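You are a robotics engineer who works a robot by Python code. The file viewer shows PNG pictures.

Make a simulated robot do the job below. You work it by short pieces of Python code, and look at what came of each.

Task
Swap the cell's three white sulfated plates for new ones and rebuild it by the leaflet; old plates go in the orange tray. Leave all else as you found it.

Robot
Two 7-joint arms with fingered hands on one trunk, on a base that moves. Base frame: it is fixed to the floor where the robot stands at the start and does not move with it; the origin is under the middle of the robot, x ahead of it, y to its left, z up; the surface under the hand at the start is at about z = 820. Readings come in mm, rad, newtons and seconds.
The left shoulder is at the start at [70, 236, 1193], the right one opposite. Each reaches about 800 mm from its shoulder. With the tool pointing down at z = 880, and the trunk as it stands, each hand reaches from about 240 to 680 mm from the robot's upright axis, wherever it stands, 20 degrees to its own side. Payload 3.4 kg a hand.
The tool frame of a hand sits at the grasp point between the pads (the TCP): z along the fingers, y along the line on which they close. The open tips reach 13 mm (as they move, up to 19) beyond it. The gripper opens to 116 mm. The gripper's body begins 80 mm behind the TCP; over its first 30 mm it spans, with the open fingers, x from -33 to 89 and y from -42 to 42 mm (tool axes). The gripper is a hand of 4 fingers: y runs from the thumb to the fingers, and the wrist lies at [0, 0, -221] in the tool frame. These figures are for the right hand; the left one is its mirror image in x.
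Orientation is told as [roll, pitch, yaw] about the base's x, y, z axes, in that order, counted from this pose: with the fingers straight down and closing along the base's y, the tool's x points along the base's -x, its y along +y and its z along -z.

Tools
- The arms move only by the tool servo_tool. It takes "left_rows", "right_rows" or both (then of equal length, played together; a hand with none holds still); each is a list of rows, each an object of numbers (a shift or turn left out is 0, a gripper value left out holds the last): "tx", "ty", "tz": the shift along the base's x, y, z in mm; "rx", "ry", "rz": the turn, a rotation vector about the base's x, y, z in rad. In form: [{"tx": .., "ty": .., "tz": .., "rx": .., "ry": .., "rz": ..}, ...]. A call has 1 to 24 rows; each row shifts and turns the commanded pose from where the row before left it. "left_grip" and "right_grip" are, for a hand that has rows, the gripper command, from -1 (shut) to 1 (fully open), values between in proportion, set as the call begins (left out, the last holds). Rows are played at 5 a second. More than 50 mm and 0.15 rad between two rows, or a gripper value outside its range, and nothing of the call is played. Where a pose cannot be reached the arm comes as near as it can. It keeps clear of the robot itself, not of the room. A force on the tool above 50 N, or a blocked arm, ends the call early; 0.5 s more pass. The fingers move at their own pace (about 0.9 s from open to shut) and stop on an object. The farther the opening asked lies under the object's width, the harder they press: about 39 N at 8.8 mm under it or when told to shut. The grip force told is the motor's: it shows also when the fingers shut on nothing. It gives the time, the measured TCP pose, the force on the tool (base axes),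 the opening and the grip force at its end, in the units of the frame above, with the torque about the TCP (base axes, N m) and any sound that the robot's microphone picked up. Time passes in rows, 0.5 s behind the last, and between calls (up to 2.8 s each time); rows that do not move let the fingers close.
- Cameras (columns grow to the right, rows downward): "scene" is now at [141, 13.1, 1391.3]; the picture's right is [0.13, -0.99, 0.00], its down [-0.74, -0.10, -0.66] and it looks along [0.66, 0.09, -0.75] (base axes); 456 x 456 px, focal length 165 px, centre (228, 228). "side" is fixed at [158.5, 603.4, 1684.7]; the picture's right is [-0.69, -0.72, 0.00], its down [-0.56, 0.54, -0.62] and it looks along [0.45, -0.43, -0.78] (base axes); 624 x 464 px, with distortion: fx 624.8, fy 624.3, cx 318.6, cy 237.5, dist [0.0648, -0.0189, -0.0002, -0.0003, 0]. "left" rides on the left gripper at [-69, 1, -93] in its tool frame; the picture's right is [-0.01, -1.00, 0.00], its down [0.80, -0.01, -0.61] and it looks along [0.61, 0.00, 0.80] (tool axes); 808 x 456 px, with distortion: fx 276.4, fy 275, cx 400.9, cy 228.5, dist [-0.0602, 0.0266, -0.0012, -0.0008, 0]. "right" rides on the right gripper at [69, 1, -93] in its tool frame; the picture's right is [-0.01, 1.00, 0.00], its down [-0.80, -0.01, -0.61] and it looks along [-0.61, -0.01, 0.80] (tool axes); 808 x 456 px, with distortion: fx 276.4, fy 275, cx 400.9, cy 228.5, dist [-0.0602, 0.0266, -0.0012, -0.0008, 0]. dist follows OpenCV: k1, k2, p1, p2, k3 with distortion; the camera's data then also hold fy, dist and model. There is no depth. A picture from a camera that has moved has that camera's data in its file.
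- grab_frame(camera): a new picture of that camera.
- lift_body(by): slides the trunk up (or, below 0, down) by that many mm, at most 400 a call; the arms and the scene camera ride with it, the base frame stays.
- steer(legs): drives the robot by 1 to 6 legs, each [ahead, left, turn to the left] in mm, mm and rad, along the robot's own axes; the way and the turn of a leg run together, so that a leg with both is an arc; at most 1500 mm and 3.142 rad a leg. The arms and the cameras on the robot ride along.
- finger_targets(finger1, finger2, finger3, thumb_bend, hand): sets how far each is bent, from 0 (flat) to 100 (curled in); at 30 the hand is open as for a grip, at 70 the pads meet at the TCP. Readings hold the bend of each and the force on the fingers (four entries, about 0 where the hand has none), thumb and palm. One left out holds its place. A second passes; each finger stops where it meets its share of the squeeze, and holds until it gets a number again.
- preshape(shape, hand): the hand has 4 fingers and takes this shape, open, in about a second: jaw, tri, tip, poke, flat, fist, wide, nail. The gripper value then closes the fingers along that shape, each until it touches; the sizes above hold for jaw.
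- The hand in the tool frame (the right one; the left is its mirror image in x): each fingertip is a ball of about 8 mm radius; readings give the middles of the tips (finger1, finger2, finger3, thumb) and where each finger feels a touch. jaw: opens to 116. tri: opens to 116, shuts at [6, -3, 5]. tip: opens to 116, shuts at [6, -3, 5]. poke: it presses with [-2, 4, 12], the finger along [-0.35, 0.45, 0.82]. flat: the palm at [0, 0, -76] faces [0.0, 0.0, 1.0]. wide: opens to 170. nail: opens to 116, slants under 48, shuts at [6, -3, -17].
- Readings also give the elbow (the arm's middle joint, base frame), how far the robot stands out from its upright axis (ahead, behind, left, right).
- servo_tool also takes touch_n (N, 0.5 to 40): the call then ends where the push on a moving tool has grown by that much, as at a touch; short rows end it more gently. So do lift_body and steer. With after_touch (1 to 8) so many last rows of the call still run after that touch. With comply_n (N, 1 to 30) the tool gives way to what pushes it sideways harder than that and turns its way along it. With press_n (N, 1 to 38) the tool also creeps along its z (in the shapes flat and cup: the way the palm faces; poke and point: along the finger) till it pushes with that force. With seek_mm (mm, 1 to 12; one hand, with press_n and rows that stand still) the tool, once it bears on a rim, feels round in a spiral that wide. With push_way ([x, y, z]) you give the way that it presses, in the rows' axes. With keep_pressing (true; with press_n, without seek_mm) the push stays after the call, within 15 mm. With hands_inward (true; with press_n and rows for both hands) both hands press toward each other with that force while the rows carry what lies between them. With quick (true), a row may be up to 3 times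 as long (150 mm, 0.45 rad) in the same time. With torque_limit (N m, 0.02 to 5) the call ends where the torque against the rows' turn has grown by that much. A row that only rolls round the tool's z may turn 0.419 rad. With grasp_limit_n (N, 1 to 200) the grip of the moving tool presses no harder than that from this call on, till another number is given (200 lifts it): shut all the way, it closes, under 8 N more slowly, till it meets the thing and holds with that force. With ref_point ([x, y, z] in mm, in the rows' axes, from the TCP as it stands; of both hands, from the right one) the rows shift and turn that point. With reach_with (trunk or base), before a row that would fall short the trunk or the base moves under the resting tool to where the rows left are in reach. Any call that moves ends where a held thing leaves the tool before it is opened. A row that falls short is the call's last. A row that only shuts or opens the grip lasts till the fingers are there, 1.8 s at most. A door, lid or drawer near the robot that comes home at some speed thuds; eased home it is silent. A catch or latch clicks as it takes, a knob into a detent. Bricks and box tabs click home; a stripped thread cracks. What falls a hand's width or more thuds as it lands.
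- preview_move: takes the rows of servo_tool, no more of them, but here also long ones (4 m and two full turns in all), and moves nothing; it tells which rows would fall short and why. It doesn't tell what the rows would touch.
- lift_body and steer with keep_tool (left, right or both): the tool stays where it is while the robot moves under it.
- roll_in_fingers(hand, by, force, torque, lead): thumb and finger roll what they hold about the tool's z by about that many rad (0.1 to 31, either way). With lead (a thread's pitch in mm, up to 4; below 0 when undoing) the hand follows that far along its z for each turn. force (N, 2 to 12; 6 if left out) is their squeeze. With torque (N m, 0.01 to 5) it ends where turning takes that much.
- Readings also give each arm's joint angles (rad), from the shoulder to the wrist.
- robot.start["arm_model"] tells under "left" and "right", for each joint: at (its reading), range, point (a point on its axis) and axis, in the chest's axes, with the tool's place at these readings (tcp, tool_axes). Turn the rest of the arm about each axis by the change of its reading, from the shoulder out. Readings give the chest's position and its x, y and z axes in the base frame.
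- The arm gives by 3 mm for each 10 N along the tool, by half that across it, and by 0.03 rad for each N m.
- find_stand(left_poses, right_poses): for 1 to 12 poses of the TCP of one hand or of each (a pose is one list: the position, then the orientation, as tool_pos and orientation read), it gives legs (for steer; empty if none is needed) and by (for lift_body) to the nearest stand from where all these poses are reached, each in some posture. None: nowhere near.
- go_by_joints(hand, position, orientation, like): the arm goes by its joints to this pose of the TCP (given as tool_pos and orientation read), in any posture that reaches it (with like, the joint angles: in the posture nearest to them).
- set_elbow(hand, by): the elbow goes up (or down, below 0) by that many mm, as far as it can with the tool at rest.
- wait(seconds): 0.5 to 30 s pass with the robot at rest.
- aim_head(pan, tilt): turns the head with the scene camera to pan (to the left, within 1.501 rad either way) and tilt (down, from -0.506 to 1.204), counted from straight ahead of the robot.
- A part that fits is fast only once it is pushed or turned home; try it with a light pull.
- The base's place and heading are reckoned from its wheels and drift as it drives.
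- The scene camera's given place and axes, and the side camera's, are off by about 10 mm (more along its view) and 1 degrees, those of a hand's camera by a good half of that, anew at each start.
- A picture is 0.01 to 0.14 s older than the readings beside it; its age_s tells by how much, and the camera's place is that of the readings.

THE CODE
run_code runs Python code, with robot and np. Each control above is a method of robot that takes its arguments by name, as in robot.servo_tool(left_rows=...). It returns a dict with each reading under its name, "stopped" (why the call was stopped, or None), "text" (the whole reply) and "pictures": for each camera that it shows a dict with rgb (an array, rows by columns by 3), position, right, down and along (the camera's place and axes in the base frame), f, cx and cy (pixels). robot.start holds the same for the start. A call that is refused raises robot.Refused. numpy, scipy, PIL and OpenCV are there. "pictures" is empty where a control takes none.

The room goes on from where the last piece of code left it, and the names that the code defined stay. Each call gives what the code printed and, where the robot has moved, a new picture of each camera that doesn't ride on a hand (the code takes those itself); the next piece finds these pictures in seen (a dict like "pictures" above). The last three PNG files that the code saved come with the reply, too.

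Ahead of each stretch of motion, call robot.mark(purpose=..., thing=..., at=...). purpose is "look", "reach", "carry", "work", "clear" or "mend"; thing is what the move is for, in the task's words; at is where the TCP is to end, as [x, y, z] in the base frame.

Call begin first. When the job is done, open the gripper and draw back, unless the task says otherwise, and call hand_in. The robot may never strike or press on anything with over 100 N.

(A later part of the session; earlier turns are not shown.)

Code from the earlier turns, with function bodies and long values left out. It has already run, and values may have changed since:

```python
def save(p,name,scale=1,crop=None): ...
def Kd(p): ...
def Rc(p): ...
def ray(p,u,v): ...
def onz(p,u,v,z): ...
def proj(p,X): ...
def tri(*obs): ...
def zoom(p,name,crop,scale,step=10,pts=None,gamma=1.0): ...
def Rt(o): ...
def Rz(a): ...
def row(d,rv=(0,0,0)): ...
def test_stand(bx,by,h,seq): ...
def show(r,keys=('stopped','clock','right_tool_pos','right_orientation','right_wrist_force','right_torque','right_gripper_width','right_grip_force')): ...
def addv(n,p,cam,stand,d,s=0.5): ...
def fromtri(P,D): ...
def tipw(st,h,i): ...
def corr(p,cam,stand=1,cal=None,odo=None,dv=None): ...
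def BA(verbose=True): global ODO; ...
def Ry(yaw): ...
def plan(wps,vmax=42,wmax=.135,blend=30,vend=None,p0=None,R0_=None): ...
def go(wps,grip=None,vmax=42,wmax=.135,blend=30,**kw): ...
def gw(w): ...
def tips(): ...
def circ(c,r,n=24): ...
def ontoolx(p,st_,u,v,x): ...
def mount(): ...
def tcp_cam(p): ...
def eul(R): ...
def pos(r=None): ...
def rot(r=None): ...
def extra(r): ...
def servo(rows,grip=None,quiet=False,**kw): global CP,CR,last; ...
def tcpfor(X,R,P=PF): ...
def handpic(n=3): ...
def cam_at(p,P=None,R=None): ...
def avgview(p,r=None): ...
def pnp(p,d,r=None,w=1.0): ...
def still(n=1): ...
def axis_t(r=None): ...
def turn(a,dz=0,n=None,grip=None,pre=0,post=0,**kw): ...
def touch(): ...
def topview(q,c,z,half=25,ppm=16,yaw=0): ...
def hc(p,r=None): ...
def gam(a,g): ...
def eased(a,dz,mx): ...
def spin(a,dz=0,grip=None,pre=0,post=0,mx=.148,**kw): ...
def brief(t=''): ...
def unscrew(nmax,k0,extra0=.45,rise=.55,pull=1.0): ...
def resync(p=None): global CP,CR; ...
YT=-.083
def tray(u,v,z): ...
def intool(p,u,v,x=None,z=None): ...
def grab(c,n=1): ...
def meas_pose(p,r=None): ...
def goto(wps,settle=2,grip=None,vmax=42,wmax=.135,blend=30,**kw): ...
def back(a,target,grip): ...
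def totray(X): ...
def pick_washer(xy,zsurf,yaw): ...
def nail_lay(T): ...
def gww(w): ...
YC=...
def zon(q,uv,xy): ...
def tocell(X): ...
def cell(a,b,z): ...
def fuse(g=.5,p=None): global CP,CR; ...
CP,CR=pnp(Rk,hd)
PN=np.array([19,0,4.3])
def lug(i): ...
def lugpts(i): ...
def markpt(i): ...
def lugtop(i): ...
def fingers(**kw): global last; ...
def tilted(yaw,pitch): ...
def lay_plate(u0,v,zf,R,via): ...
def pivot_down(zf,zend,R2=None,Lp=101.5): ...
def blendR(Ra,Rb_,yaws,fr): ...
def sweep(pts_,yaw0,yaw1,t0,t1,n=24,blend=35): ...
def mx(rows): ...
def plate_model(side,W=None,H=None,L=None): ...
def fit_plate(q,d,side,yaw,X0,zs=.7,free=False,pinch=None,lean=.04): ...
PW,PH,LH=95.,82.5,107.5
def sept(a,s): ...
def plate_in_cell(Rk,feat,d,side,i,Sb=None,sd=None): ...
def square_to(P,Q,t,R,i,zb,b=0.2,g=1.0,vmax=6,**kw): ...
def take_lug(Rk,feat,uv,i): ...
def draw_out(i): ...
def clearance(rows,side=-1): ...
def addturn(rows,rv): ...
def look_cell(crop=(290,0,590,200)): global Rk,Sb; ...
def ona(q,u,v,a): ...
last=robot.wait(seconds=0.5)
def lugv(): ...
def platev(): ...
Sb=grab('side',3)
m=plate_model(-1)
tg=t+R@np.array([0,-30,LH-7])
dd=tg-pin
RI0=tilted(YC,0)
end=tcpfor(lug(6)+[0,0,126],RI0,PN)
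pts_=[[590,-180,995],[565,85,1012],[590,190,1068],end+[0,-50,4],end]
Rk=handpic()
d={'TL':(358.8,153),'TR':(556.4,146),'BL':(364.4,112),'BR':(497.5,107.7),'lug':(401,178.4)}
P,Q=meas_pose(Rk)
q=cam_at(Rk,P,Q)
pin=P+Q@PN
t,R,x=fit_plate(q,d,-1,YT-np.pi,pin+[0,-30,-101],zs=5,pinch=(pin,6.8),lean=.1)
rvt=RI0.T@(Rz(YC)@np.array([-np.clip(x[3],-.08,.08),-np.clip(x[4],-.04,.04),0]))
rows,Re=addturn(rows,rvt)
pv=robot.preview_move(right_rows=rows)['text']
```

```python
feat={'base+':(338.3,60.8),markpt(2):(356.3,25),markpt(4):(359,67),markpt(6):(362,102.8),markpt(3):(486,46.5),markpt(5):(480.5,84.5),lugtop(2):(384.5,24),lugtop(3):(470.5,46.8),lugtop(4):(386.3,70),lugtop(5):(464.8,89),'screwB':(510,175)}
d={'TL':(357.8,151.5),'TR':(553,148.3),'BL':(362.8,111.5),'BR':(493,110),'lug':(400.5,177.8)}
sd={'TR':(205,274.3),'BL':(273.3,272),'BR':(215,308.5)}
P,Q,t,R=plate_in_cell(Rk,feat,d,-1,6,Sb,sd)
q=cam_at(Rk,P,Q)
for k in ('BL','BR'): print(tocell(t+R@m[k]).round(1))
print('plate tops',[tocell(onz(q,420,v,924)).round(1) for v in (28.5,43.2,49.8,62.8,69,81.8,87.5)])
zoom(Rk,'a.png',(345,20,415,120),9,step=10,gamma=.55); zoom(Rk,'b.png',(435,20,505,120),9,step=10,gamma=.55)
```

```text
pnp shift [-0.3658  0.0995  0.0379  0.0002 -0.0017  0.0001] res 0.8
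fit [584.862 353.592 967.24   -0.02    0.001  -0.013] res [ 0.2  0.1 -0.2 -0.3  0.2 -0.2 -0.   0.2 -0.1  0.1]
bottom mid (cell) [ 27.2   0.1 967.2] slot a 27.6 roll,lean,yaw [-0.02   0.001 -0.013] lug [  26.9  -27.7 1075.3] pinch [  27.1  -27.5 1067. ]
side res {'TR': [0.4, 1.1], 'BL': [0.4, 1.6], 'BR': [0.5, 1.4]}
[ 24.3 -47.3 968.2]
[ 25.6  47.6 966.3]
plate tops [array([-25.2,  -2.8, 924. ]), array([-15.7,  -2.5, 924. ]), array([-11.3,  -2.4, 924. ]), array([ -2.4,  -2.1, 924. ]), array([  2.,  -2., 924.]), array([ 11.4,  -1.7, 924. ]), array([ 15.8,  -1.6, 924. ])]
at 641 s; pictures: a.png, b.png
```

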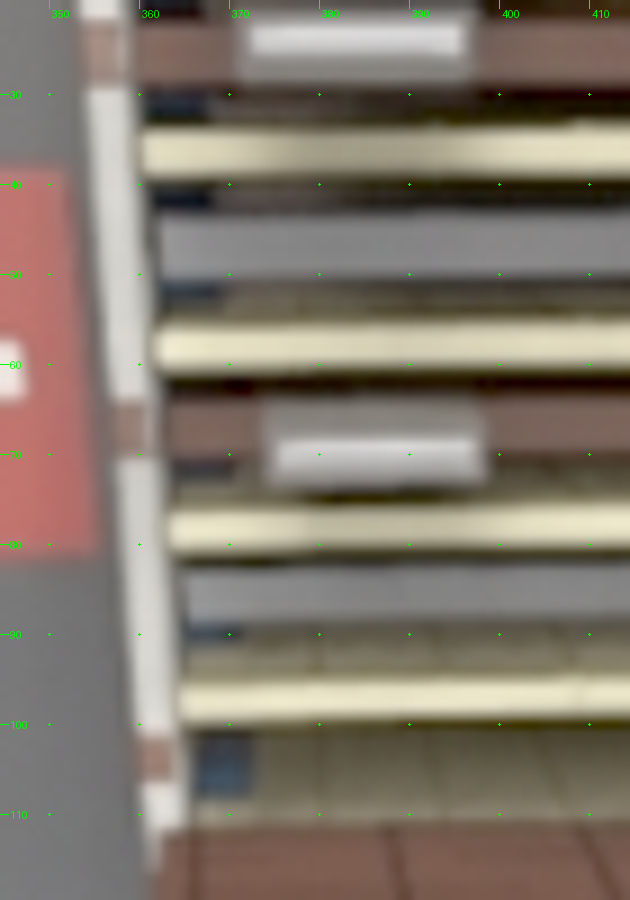

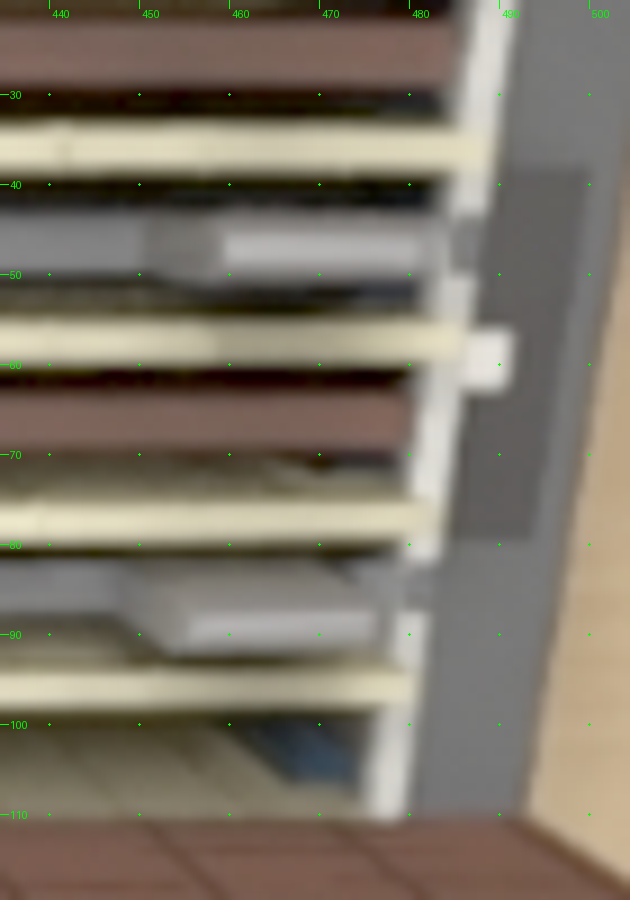

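```python
robot.mark(purpose='carry',thing='second new brown plate',at=tcpfor(lug(6),RI0,PN).tolist())
t_=t+Rz(YC)@np.array([.6,0,0])
square_to(P,Q,t_,R,6,939,b=0,settle=5,vmax=5,quiet=True); brief('sq')
look_cell((290,20,590,230))
```

```text
shift [ -0.1  -2.  -28.8] turn [ 0.02  -0.003  0.013]
sq None t 643.8 p [601.9, 320.0, 1045.1] yaw -0.071 F [-0.3, 0.4, -2.7] T -0.007 ff [35.8, 0.1, 0.0, 0.1] w 11.5 cz 1045.0
[([-41.0, 50.0, 922.0], [507.6, -4.4]), ([-28.0, -50.0, 922.0], [356.5, 19.4]), ([-14.0, 50.0, 922.0], [499.3, 44.9]), ([0.0, -50.0, 922.0], [359.7, 66.6]), ([14.0, 50.0, 922.0], [492.4, 86.8]), ([28.0, -50.0, 922.0], [362.6, 107.1]), ([41.0, 50.0, 922.0], [486.3, 123.2]), ([-41.0, 30.0, 949.0], [493.1, -11.0]), ([-28.0, -30.0, 949.0], [389.4, 17.2]), ([-14.0, 30.0, 949.0], [484.9, 45.6]), ([-0.0, -30.0, 949.0], [390.3, 70.1]), ([14.0, 30.0, 949.0], [478.3, 92.7]), ([28.0, -30.0, 949.0], [391.0, 114.8]), ([41.0, 30.0, 949.0], [472.5, 133.0]), ('baseBL', [493.1, 140.4]), ('base+', [334.1, 60.5]), ('base-', [488.9, 59.9]), ('cFR', [349.4, -34.7]), ('cFL', [514.7, -30.7]), ('screwB', [513.9, 182.0])]
at 644 s; pictures: scene, side, a.png, b.png
```

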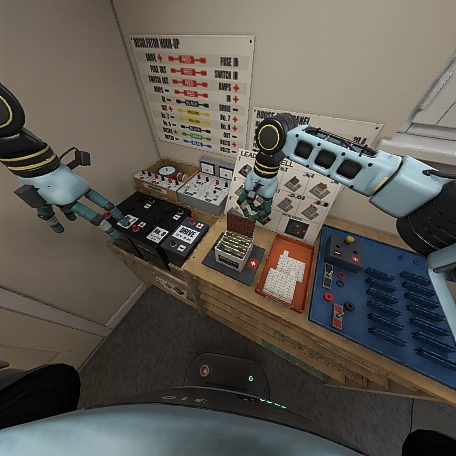

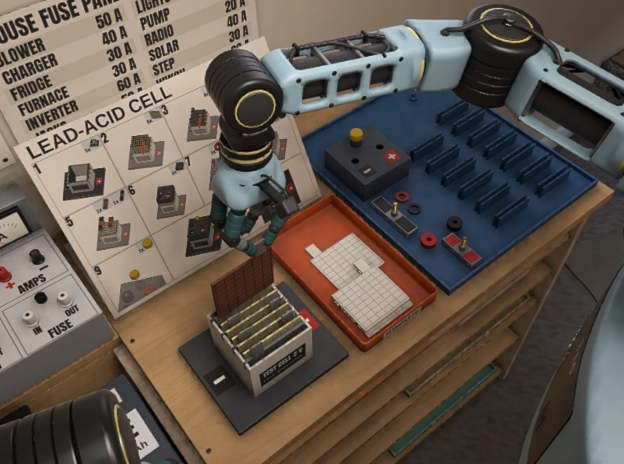

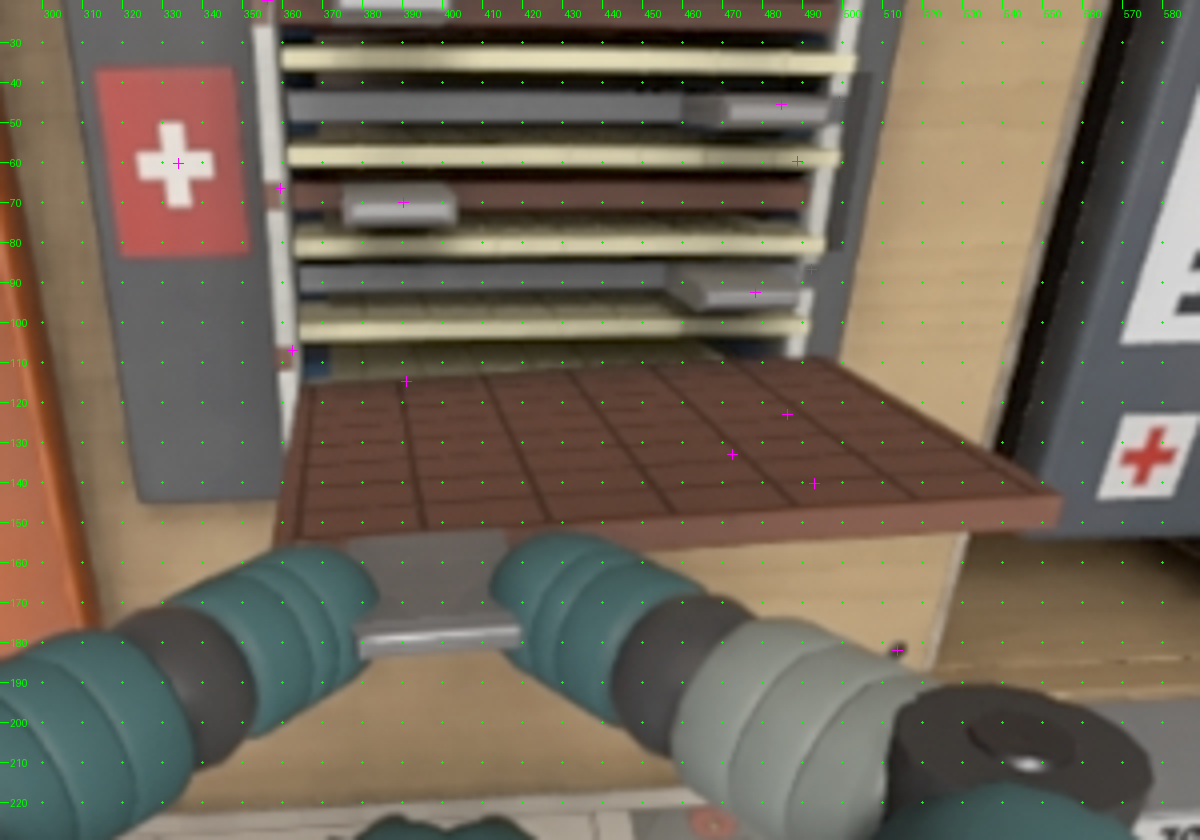

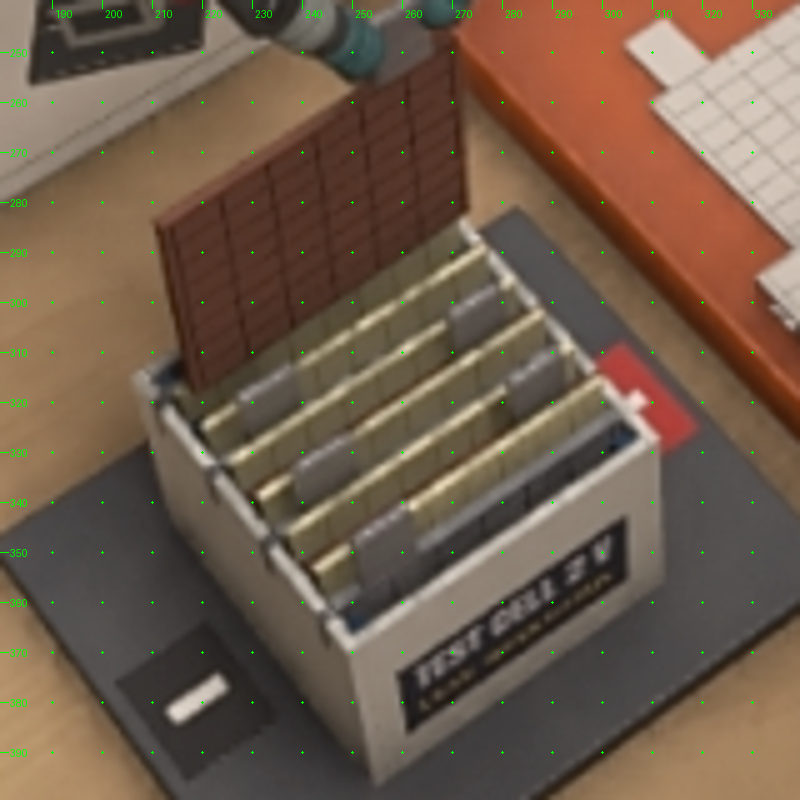

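```python
def edge_yaw(p):
    a=p['rgb'].astype(float); out=[]
    for u in (375,480):
        c=a[95:130,u-3:u+4].mean(1); red=(c[:,0]-c[:,1]>10)&(c[:,0]-c[:,2]>12); out.append(95+int(np.argmax(red)))
    return out
print(edge_yaw(Rk))
for k in range(3):
    last=robot.wait(seconds=.7); p=handpic(1); print(last['clock'],edge_yaw(p),last['right_fingertips'][0],last['right_fingertips'][3])
look_cell((290,20,590,230))
```

```text
[101, 110]
644.5 [102, 110] [18.6, 13.5, 4.1] [18.8, -13.7, 2.5]
645.2 [102, 110] [18.6, 13.5, 4.1] [18.8, -13.7, 2.5]
645.9 [102, 110] [18.6, 13.5, 4.1] [18.8, -13.7, 2.5]
[([-41.0, 50.0, 922.0], [507.7, -4.5]), ([-28.0, -50.0, 922.0], [356.5, 19.3]), ([-14.0, 50.0, 922.0], [499.4, 44.8]), ([0.0, -50.0, 922.0], [359.8, 66.5]), ([14.0, 50.0, 922.0], [492.4, 86.7]), ([28.0, -50.0, 922.0], [362.6, 107.0]), ([41.0, 50.0, 922.0], [486.3, 123.1]), ([-41.0, 30.0, 949.0], [493.1, -11.1]), ([-28.0, -30.0, 949.0], [389.4, 17.1]), ([-14.0, 30.0, 949.0], [485.0, 45.5]), ([-0.0, -30.0, 949.0], [390.3, 70.0]), ([14.0, 30.0, 949.0], [478.3, 92.6]), ([28.0, -30.0, 949.0], [391.0, 114.7]), ([41.0, 30.0, 949.0], [472.5, 132.9]), ('baseBL', [493.2, 140.3]), ('base+', [334.1, 60.4]), ('base-', [488.9, 59.9]), ('cFR', [349.4, -34.8]), ('cFL', [514.8, -30.9]), ('screwB', [514.0, 182.0])]
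at 646 s; pictures: scene, side, a.png, b.png
```

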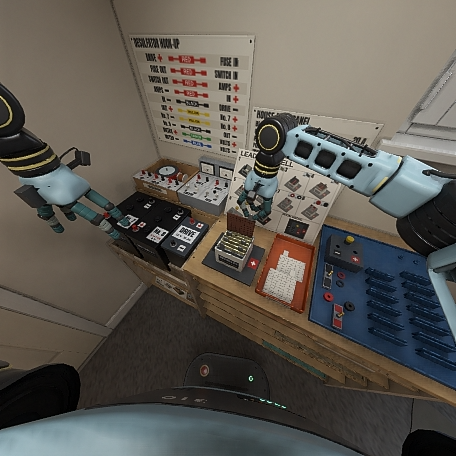

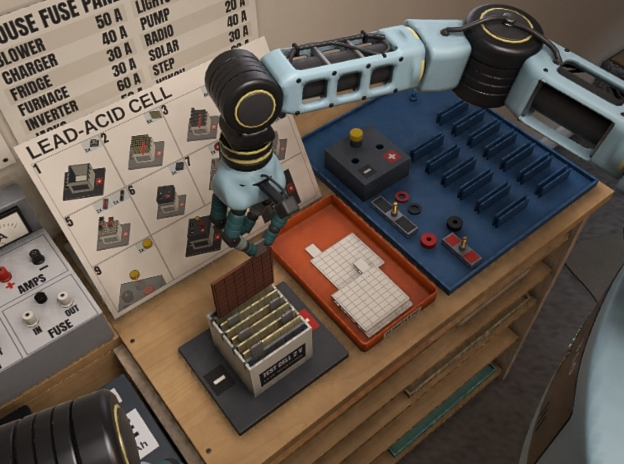

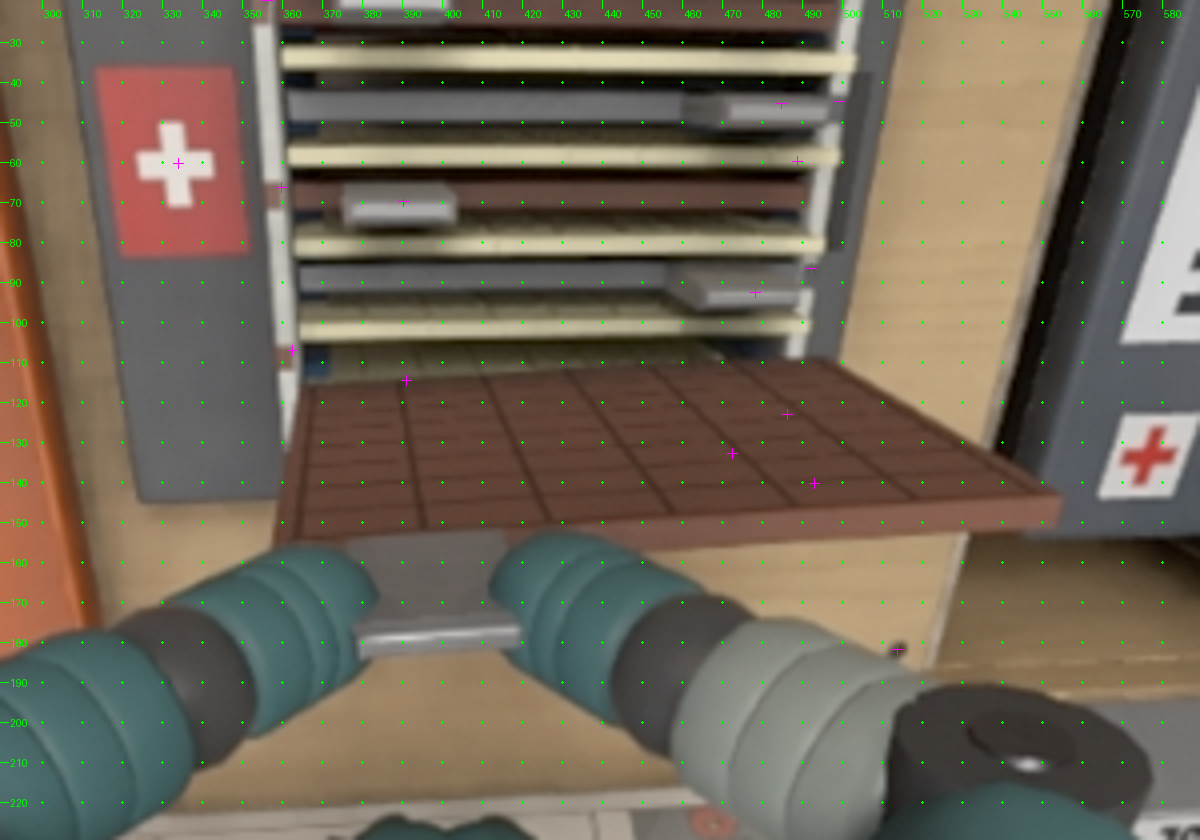

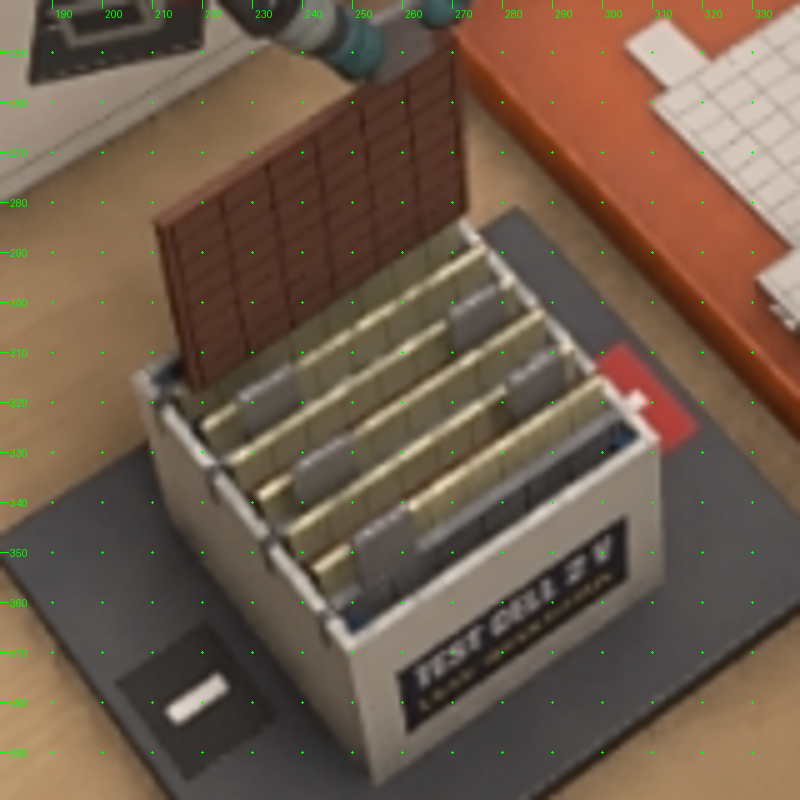

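```python
feat={'base+':(333.3,60.8),markpt(4):(358,68.3),markpt(6):(360.7,108.8),markpt(3):(498.7,46.3),markpt(5):(491.5,88),lugtop(3):(484.5,47.3),lugtop(4):(389.5,71.7),lugtop(5):(477,93.5),'screwB':(514,181.3)}
d={'TL':(357.6,154.5),'TR':(554.6,142.3),'BL':(364.3,115.3),'BR':(496,108.3),'lug':(399.3,178.2)}
sd={'TL':(271.3,246.7),'TR':(211.7,284.3),'BL':(273,281.7),'BR':(217.5,318.5)}
P,Q,t,R=plate_in_cell(Rk,feat,d,-1,6,Sb,sd)
for k in ('BL','BR'): print(tocell(t+R@m[k]).round(1))
zb=min(t[2],939)
square_to(P,Q,t,R,6,zb-1,b=0,g=.9,settle=5,vmax=1.5,quiet=True); brief('sq')
look_cell((290,20,590,230))
```

```text
pnp shift [-0.9266  0.7941 -0.6802  0.0004 -0.0016 -0.0011] res 1.1
fit [586.526 353.409 941.168   0.022  -0.02    0.044] res [ 0.2 -0.2  0.3  0.2  0.6  0.1 -0.9 -0.2 -0.3  0. ]
bottom mid (cell) [ 28.9   0.1 941.2] slot a 27.6 roll,lean,yaw [ 0.022 -0.02   0.044] lug [  28.2  -32.3 1048. ] pinch [  28.1  -31.4 1040.1]
side res {'TL': [-0.2, 1.4], 'TR': [0.2, 1.8], 'BL': [0.1, 1.1], 'BR': [0.9, 1.2]}
[ 28.7 -47.5 940.1]
[ 24.5  47.4 942.2]
shift [-0.6  1.3 -2.9] turn [-0.018  0.019 -0.04 ]
sq None t 648.0 p [600.6, 322.2, 1042.1] yaw -0.108 F [0.2, -1.1, -1.3] T 0.03 ff [35.7, 0.1, 0.0, 0.1] w 11.5 cz 1042.1
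[([-41.0, 50.0, 922.0], [505.8, -4.4]), ([-28.0, -50.0, 922.0], [353.8, 26.4]), ([-14.0, 50.0, 922.0], [499.1, 45.5]), ([0.0, -50.0, 922.0], [358.6, 72.9]), ([14.0, 50.0, 922.0], [493.5, 88.0]), ([28.0, -50.0, 922.0], [362.7, 113.0]), ([41.0, 50.0, 922.0], [488.6, 125.1]), ([-41.0, 30.0, 949.0], [489.4, -10.5]), ([-28.0, -30.0, 949.0], [385.2, 22.6]), ([-14.0, 30.0, 949.0], [483.2, 46.8]), ([-0.0, -30.0, 949.0], [388.0, 75.1]), ([14.0, 30.0, 949.0], [478.2, 94.6]), ([28.0, -30.0, 949.0], [390.3, 119.7]), ([41.0, 30.0, 949.0], [473.9, 135.5]), ('baseBL', [498.1, 142.1]), ('base+', [335.7, 67.9]), ('base-', [491.1, 61.2]), ('cFR', [345.1, -26.3]), ('cFL', [512.1, -31.3]), ('screwB', [521.1, 183.7])]
at 648 s; pictures: scene, side, a.png, b.png
```

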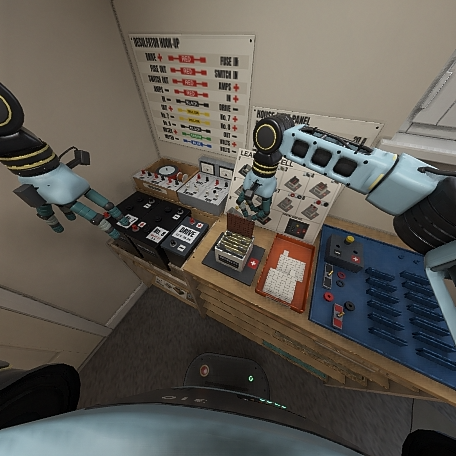

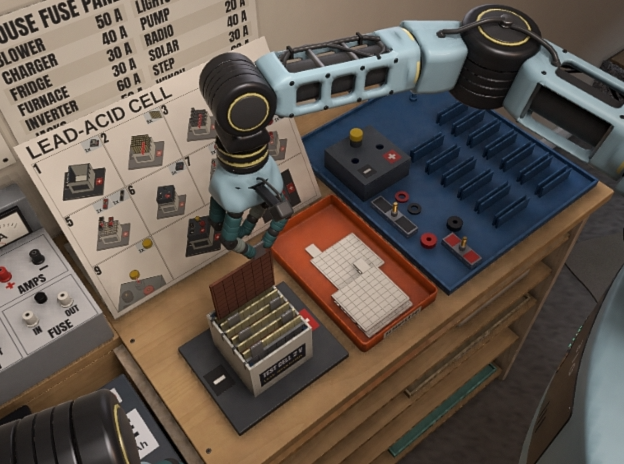

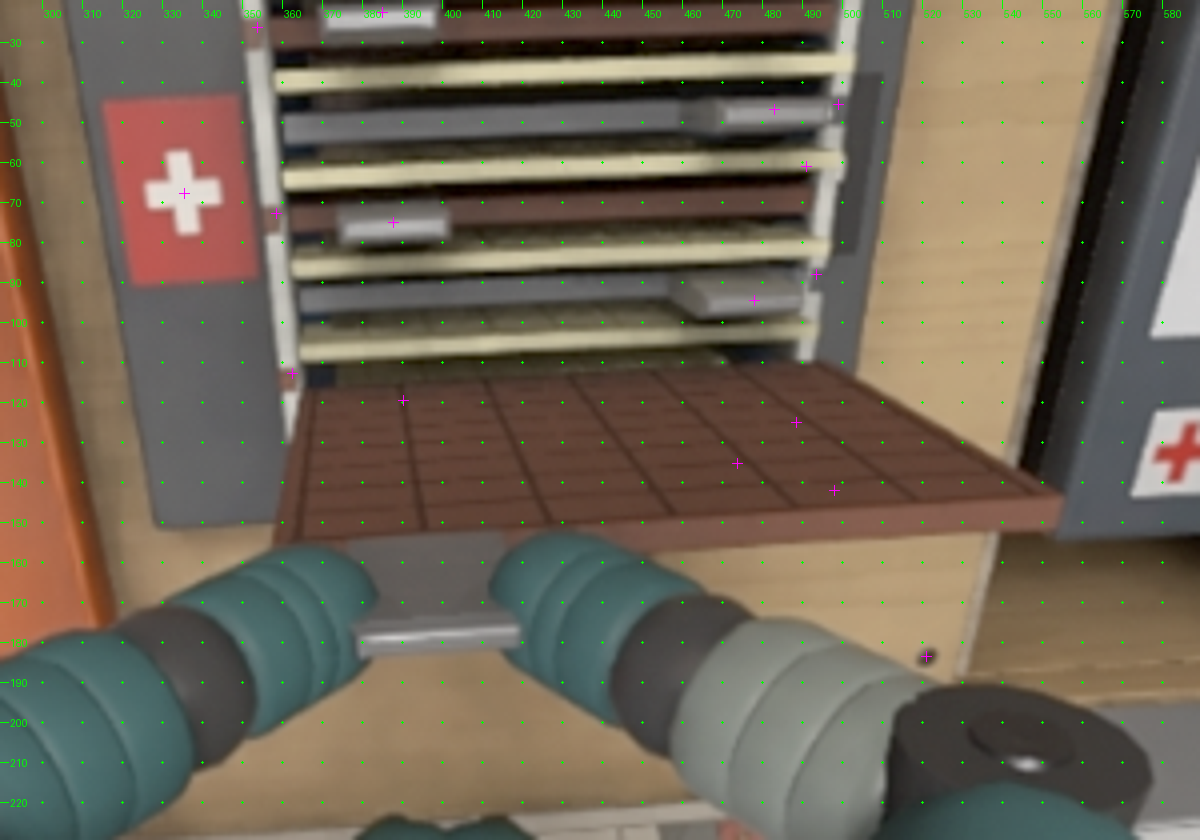

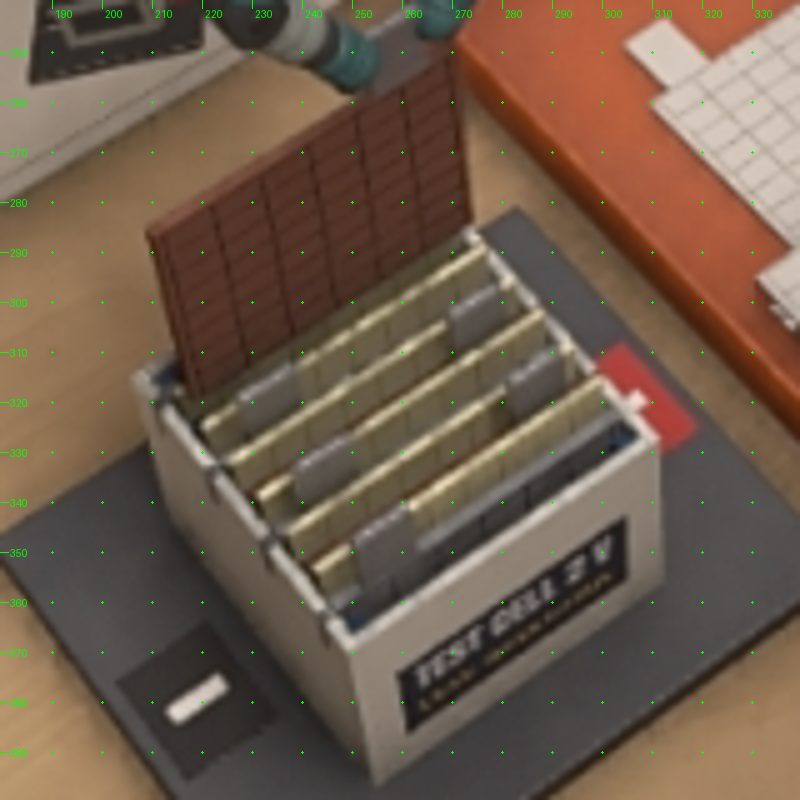

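```python
feat={'base+':(335.2,67.7),markpt(4):(357,74.3),markpt(6):(361,114),markpt(3):(499,46.5),markpt(5):(492.7,89),lugtop(2):(383.5,24),lugtop(3):(483,47.7),lugtop(4):(387.5,76),lugtop(5):(477.5,95),'screwB':(521,183.3)}
d={'TL':(357.6,154.5),'TR':(554.8,142.3),'BL':(364.3,116.3),'BR':(495.5,109.2),'lug':(399.3,178.2)}
sd={'TL':(271,249),'TR':(209.7,286.5),'BL':(274,284),'BR':(217.7,319.5)}
P,Q,t,R=plate_in_cell(Rk,feat,d,-1,6,Sb,sd)
for k in ('BL','BR'): print(tocell(t+R@m[k]).round(1))
e=np.array([27.6,0])-tocell(t)[:2]; print(e)
if abs(e[0])<1.6 and abs(e[1])<1.6:
    robot.mark(purpose='work',thing='second new brown plate',at=tcpfor(lug(6),RI0,PN).tolist())
    c=Rz(YC)@np.array([e[0],e[1],0])*.7
    servo([row(c/3+[0,0,-2])]*3+[row([0,0,-2.5])]*10,touch_n=2.5,quiet=True); brief('in 31'); touch()
    look_cell((290,20,590,230))
```

```text
pnp shift [-0.5602  0.708  -0.7538  0.     -0.0015 -0.0007] res 0.8
fit [585.685 353.736 937.788  -0.     -0.009   0.01 ] res [ 0.2  0.1  0.2  0.2  0.5  0.  -0.6 -0.2 -0.2 -0.2]
bottom mid (cell) [ 28.    0.3 937.8] slot a 27.6 roll,lean,yaw [-0.    -0.009  0.01 ] lug [  27.3  -29.6 1045.3] pinch [  27.3  -28.9 1037.2]
side res {'TL': [-0.4, 1.7], 'TR': [0.5, 1.6], 'BL': [0.1, 1.0], 'BR': [0.6, 1.6]}
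[ 26.2 -47.2 937.8]
[ 25.3  47.8 937.7]
[-0.38625354 -0.33091025]
["stopped in row 10 (right hand): the force on the tool changed by as much as was asked; the commanded pose now lies on the row's line, as far along as the tool got"]
in 31 stopped in row 10 (right hand): the force on the tool changed by as much as was asked; the commanded pose now lies on the row's line, as far along as the tool got t 650.5 p [603.1, 321.7, 1023.0] yaw -0.108 F [-0.6, 0.0, 0.5] T 0.011 ff [37.0, 0.0, 0.0, 0.1] w 11.6 cz 1023.0
['right_touch: [[18.3, 8.9, 2.9], -, -, [18.9, -9.9, 3.4]]']
[([-41.0, 50.0, 922.0], [517.3, -12.3]), ([-28.0, -50.0, 922.0], [350.9, 21.8]), ([-14.0, 50.0, 922.0], [509.0, 42.9]), ([0.0, -50.0, 922.0], [356.3, 72.6]), ([14.0, 50.0, 922.0], [502.2, 89.1]), ([28.0, -50.0, 922.0], [360.9, 115.9]), ([41.0, 50.0, 922.0], [496.4, 128.8]), ([-41.0, 30.0, 949.0], [500.9, -20.5]), ([-28.0, -30.0, 949.0], [385.0, 16.8]), ([-14.0, 30.0, 949.0], [493.0, 43.7]), ([-0.0, -30.0, 949.0], [388.1, 74.9]), ([14.0, 30.0, 949.0], [486.7, 96.2]), ([28.0, -30.0, 949.0], [390.7, 123.5]), ([41.0, 30.0, 949.0], [481.3, 140.5]), ('baseBL', [504.1, 145.8]), ('base+', [333.0, 67.6]), ('base-', [497.6, 60.6]), ('cFR', [341.0, -36.9]), ('cFL', [524.9, -42.6]), ('screwB', [527.4, 188.8])]
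at 650 s; pictures: scene, side, a.png, b.png
```

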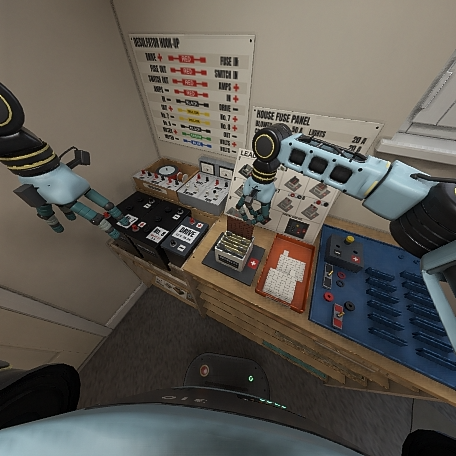

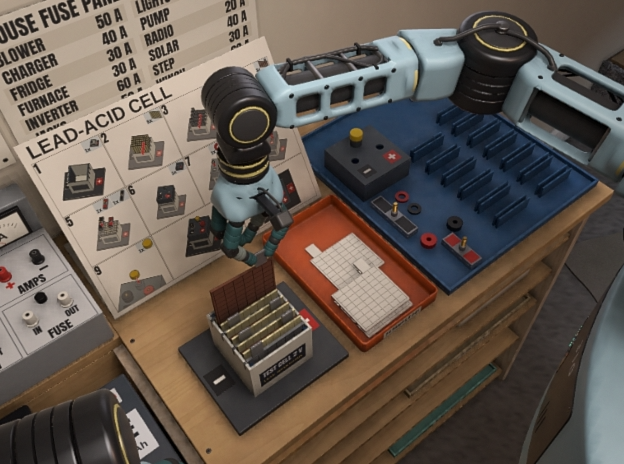

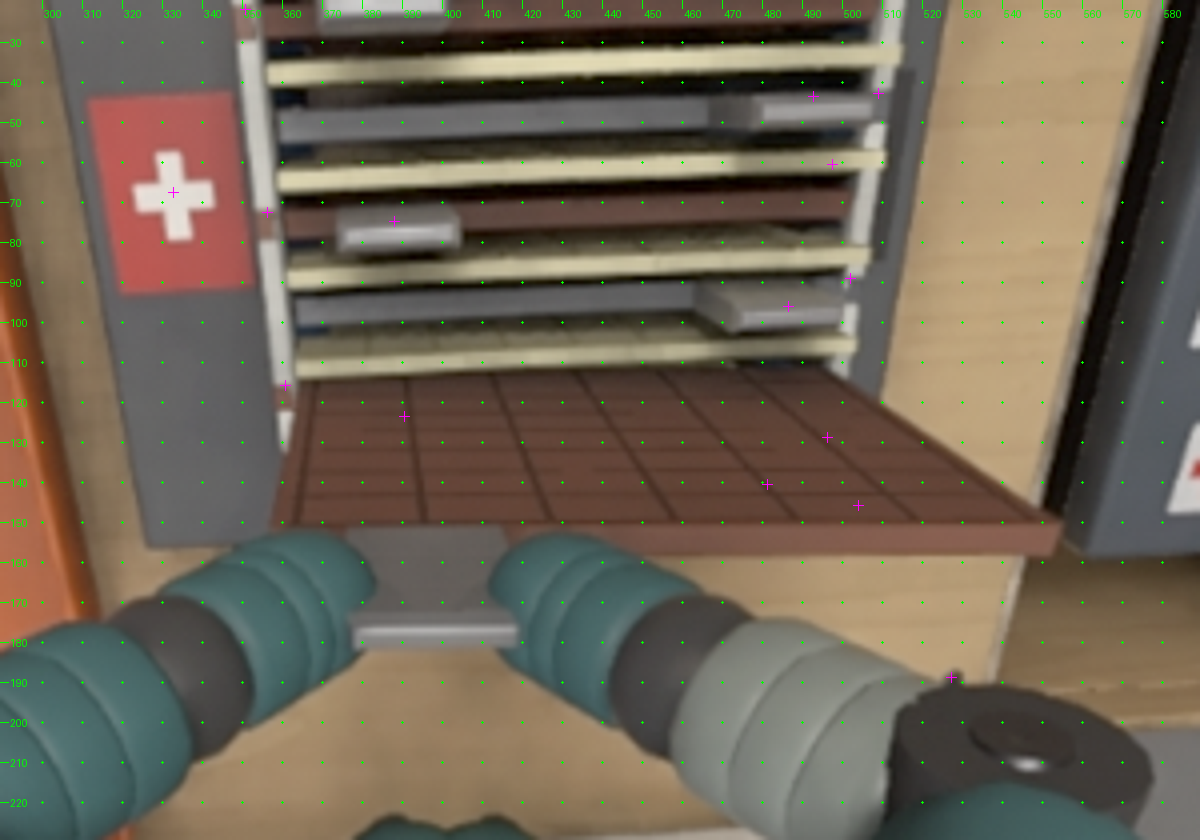

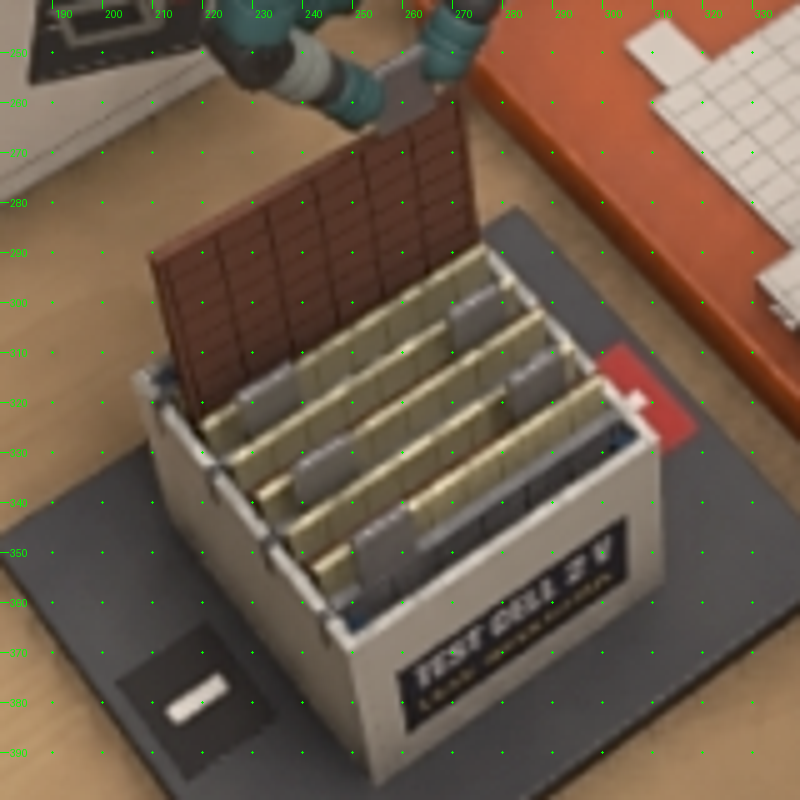

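```python
feat={'base+':(333,68.5),markpt(4):(356,76),markpt(6):(360.5,119.5),markpt(3):(509,46.3),markpt(5):(502.3,92),lugtop(3):(492.5,47),lugtop(4):(389.5,78.5),lugtop(5):(486,98.5)}
d={'TL':(357,151.3),'TR':(554.8,150),'BR':(495.5,111.3),'lug':(398.5,177.3)}
sd={'TL':(271,257),'TR':(210,292)}
P,Q,t,R=plate_in_cell(Rk,feat,d,-1,6,Sb,sd)
for k in ('BL','BR'): print(tocell(t+R@m[k]).round(1))
print(P,pos(last),CP); tips()
zoom(Rk,'a.png',(345,85,415,135),12,step=10,gamma=.5); zoom(Rk,'b.png',(455,85,525,135),12,step=10,gamma=.5)
```

```text
pnp shift [-1.6969  0.1664 -0.5062  0.0005 -0.0005  0.0002] res 1.2
fit [585.108 353.886 921.17    0.004   0.014  -0.042] res [ 0.3 -0.2 -0.4 -0.3  0.3  0.2 -0.1  0.4]
bottom mid (cell) [ 27.4   0.4 921.2] slot a 27.6 roll,lean,yaw [ 0.004  0.014 -0.042] lug [  27.7  -30.  1028.5] pinch [  28.   -29.  1019.9]
side res {'TL': [1.0, 1.6], 'TR': [0.5, 1.1]}
[ 23.1 -46.9 921. ]
[ 27.2  48.  921.4]
[ 602.3143847   322.1368448  1023.19449167] [ 603.1  321.7 1023. ] [ 603.1  321.7 1023. ]
tips [[19.1, 12.2, 2.4], [-18.6, 4.6, 3.2], [-18.4, -3.6, 4.6], [18.7, -14.6, 2.9]] bend [68.0, 72.0, 72.0, 64.0] ff [37.0, 0.0, 0.0, 0.1, 36.8, 0.0]
at 650 s; pictures: a.png, b.png
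```

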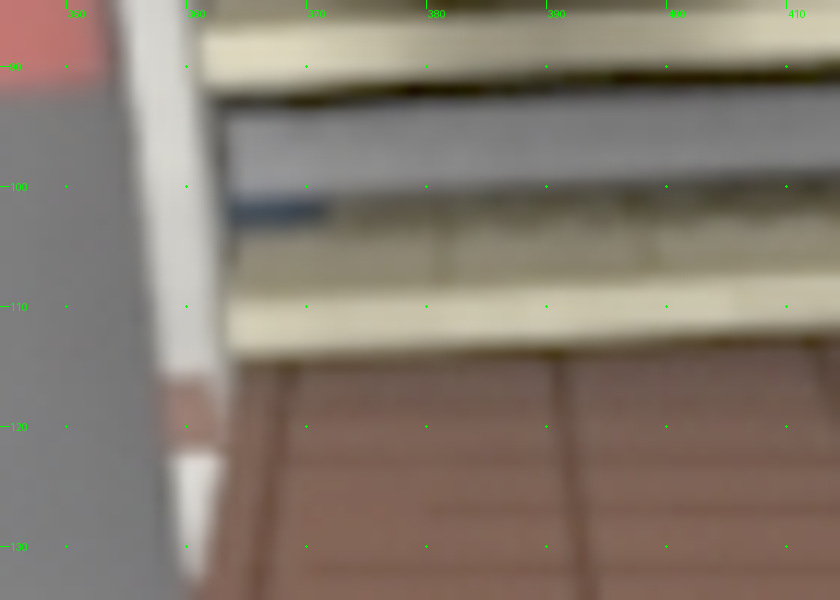

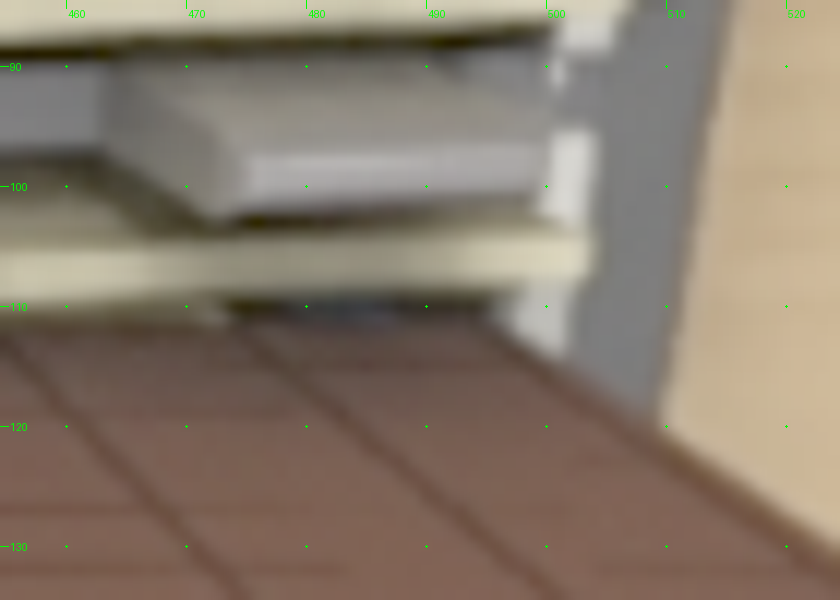

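```python
dR=Rz(.036); tt=cell(27.6,0,t[2]+1.5); Pn=tt+dR@(P-t); print(Pn-P)
goto([(pos()+Pn-P,dR@CR)],vmax=1,wmax=.02,settle=2,quiet=True); brief('sq')
Rg=handpic(); zoom(Rg,'c.png',(290,60,590,200),4,step=10,gamma=.7)
servo([row([0,0,-2])]*14,touch_n=2.5,quiet=True); brief('in 28'); touch()
look_cell((290,20,590,230))
```

```text
[1.29573238 0.19233697 1.5       ]
sq None t 651.7 p [603.0, 322.0, 1025.7] yaw -0.072 F [0.3, 1.1, -2.1] T -0.011 ff [36.5, 0.0, 0.0, 0.0] w 11.6 cz 1024.5
in 28 None t 655.1 p [603.4, 321.7, 998.3] yaw -0.072 F [0.1, 0.2, -1.3] T 0.006 ff [36.4, 0.1, 0.0, 0.0] w 11.6 cz 996.5
['right_touch: [[18.9, 7.7, 3.1], -, -, [19.0, -10.5, 3.4]]']
[([-41.0, 50.0, 922.0], [543.3, -13.8]), ([-28.0, -50.0, 922.0], [352.1, 16.8]), ([-14.0, 50.0, 922.0], [529.7, 48.7]), ([0.0, -50.0, 922.0], [356.5, 75.1]), ([14.0, 50.0, 922.0], [518.9, 99.8]), ([28.0, -50.0, 922.0], [360.1, 123.8]), ([41.0, 50.0, 922.0], [509.7, 143.0]), ([-41.0, 30.0, 949.0], [529.6, -26.0]), ([-28.0, -30.0, 949.0], [392.6, 12.0]), ([-14.0, 30.0, 949.0], [515.2, 49.0]), ([-0.0, -30.0, 949.0], [393.4, 79.7]), ([14.0, 30.0, 949.0], [504.1, 108.1]), ([28.0, -30.0, 949.0], [394.1, 134.9]), ([41.0, 30.0, 949.0], [494.9, 156.9]), ('baseBL', [511.6, 158.0]), ('base+', [330.8, 67.7]), ('base-', [509.5, 67.3]), ('cFR', [342.5, -52.9]), ('cFL', [554.7, -49.0]), ('screwB', [533.0, 203.0])]
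at 655 s; pictures: scene, side, c.png, a.png, b.png
```

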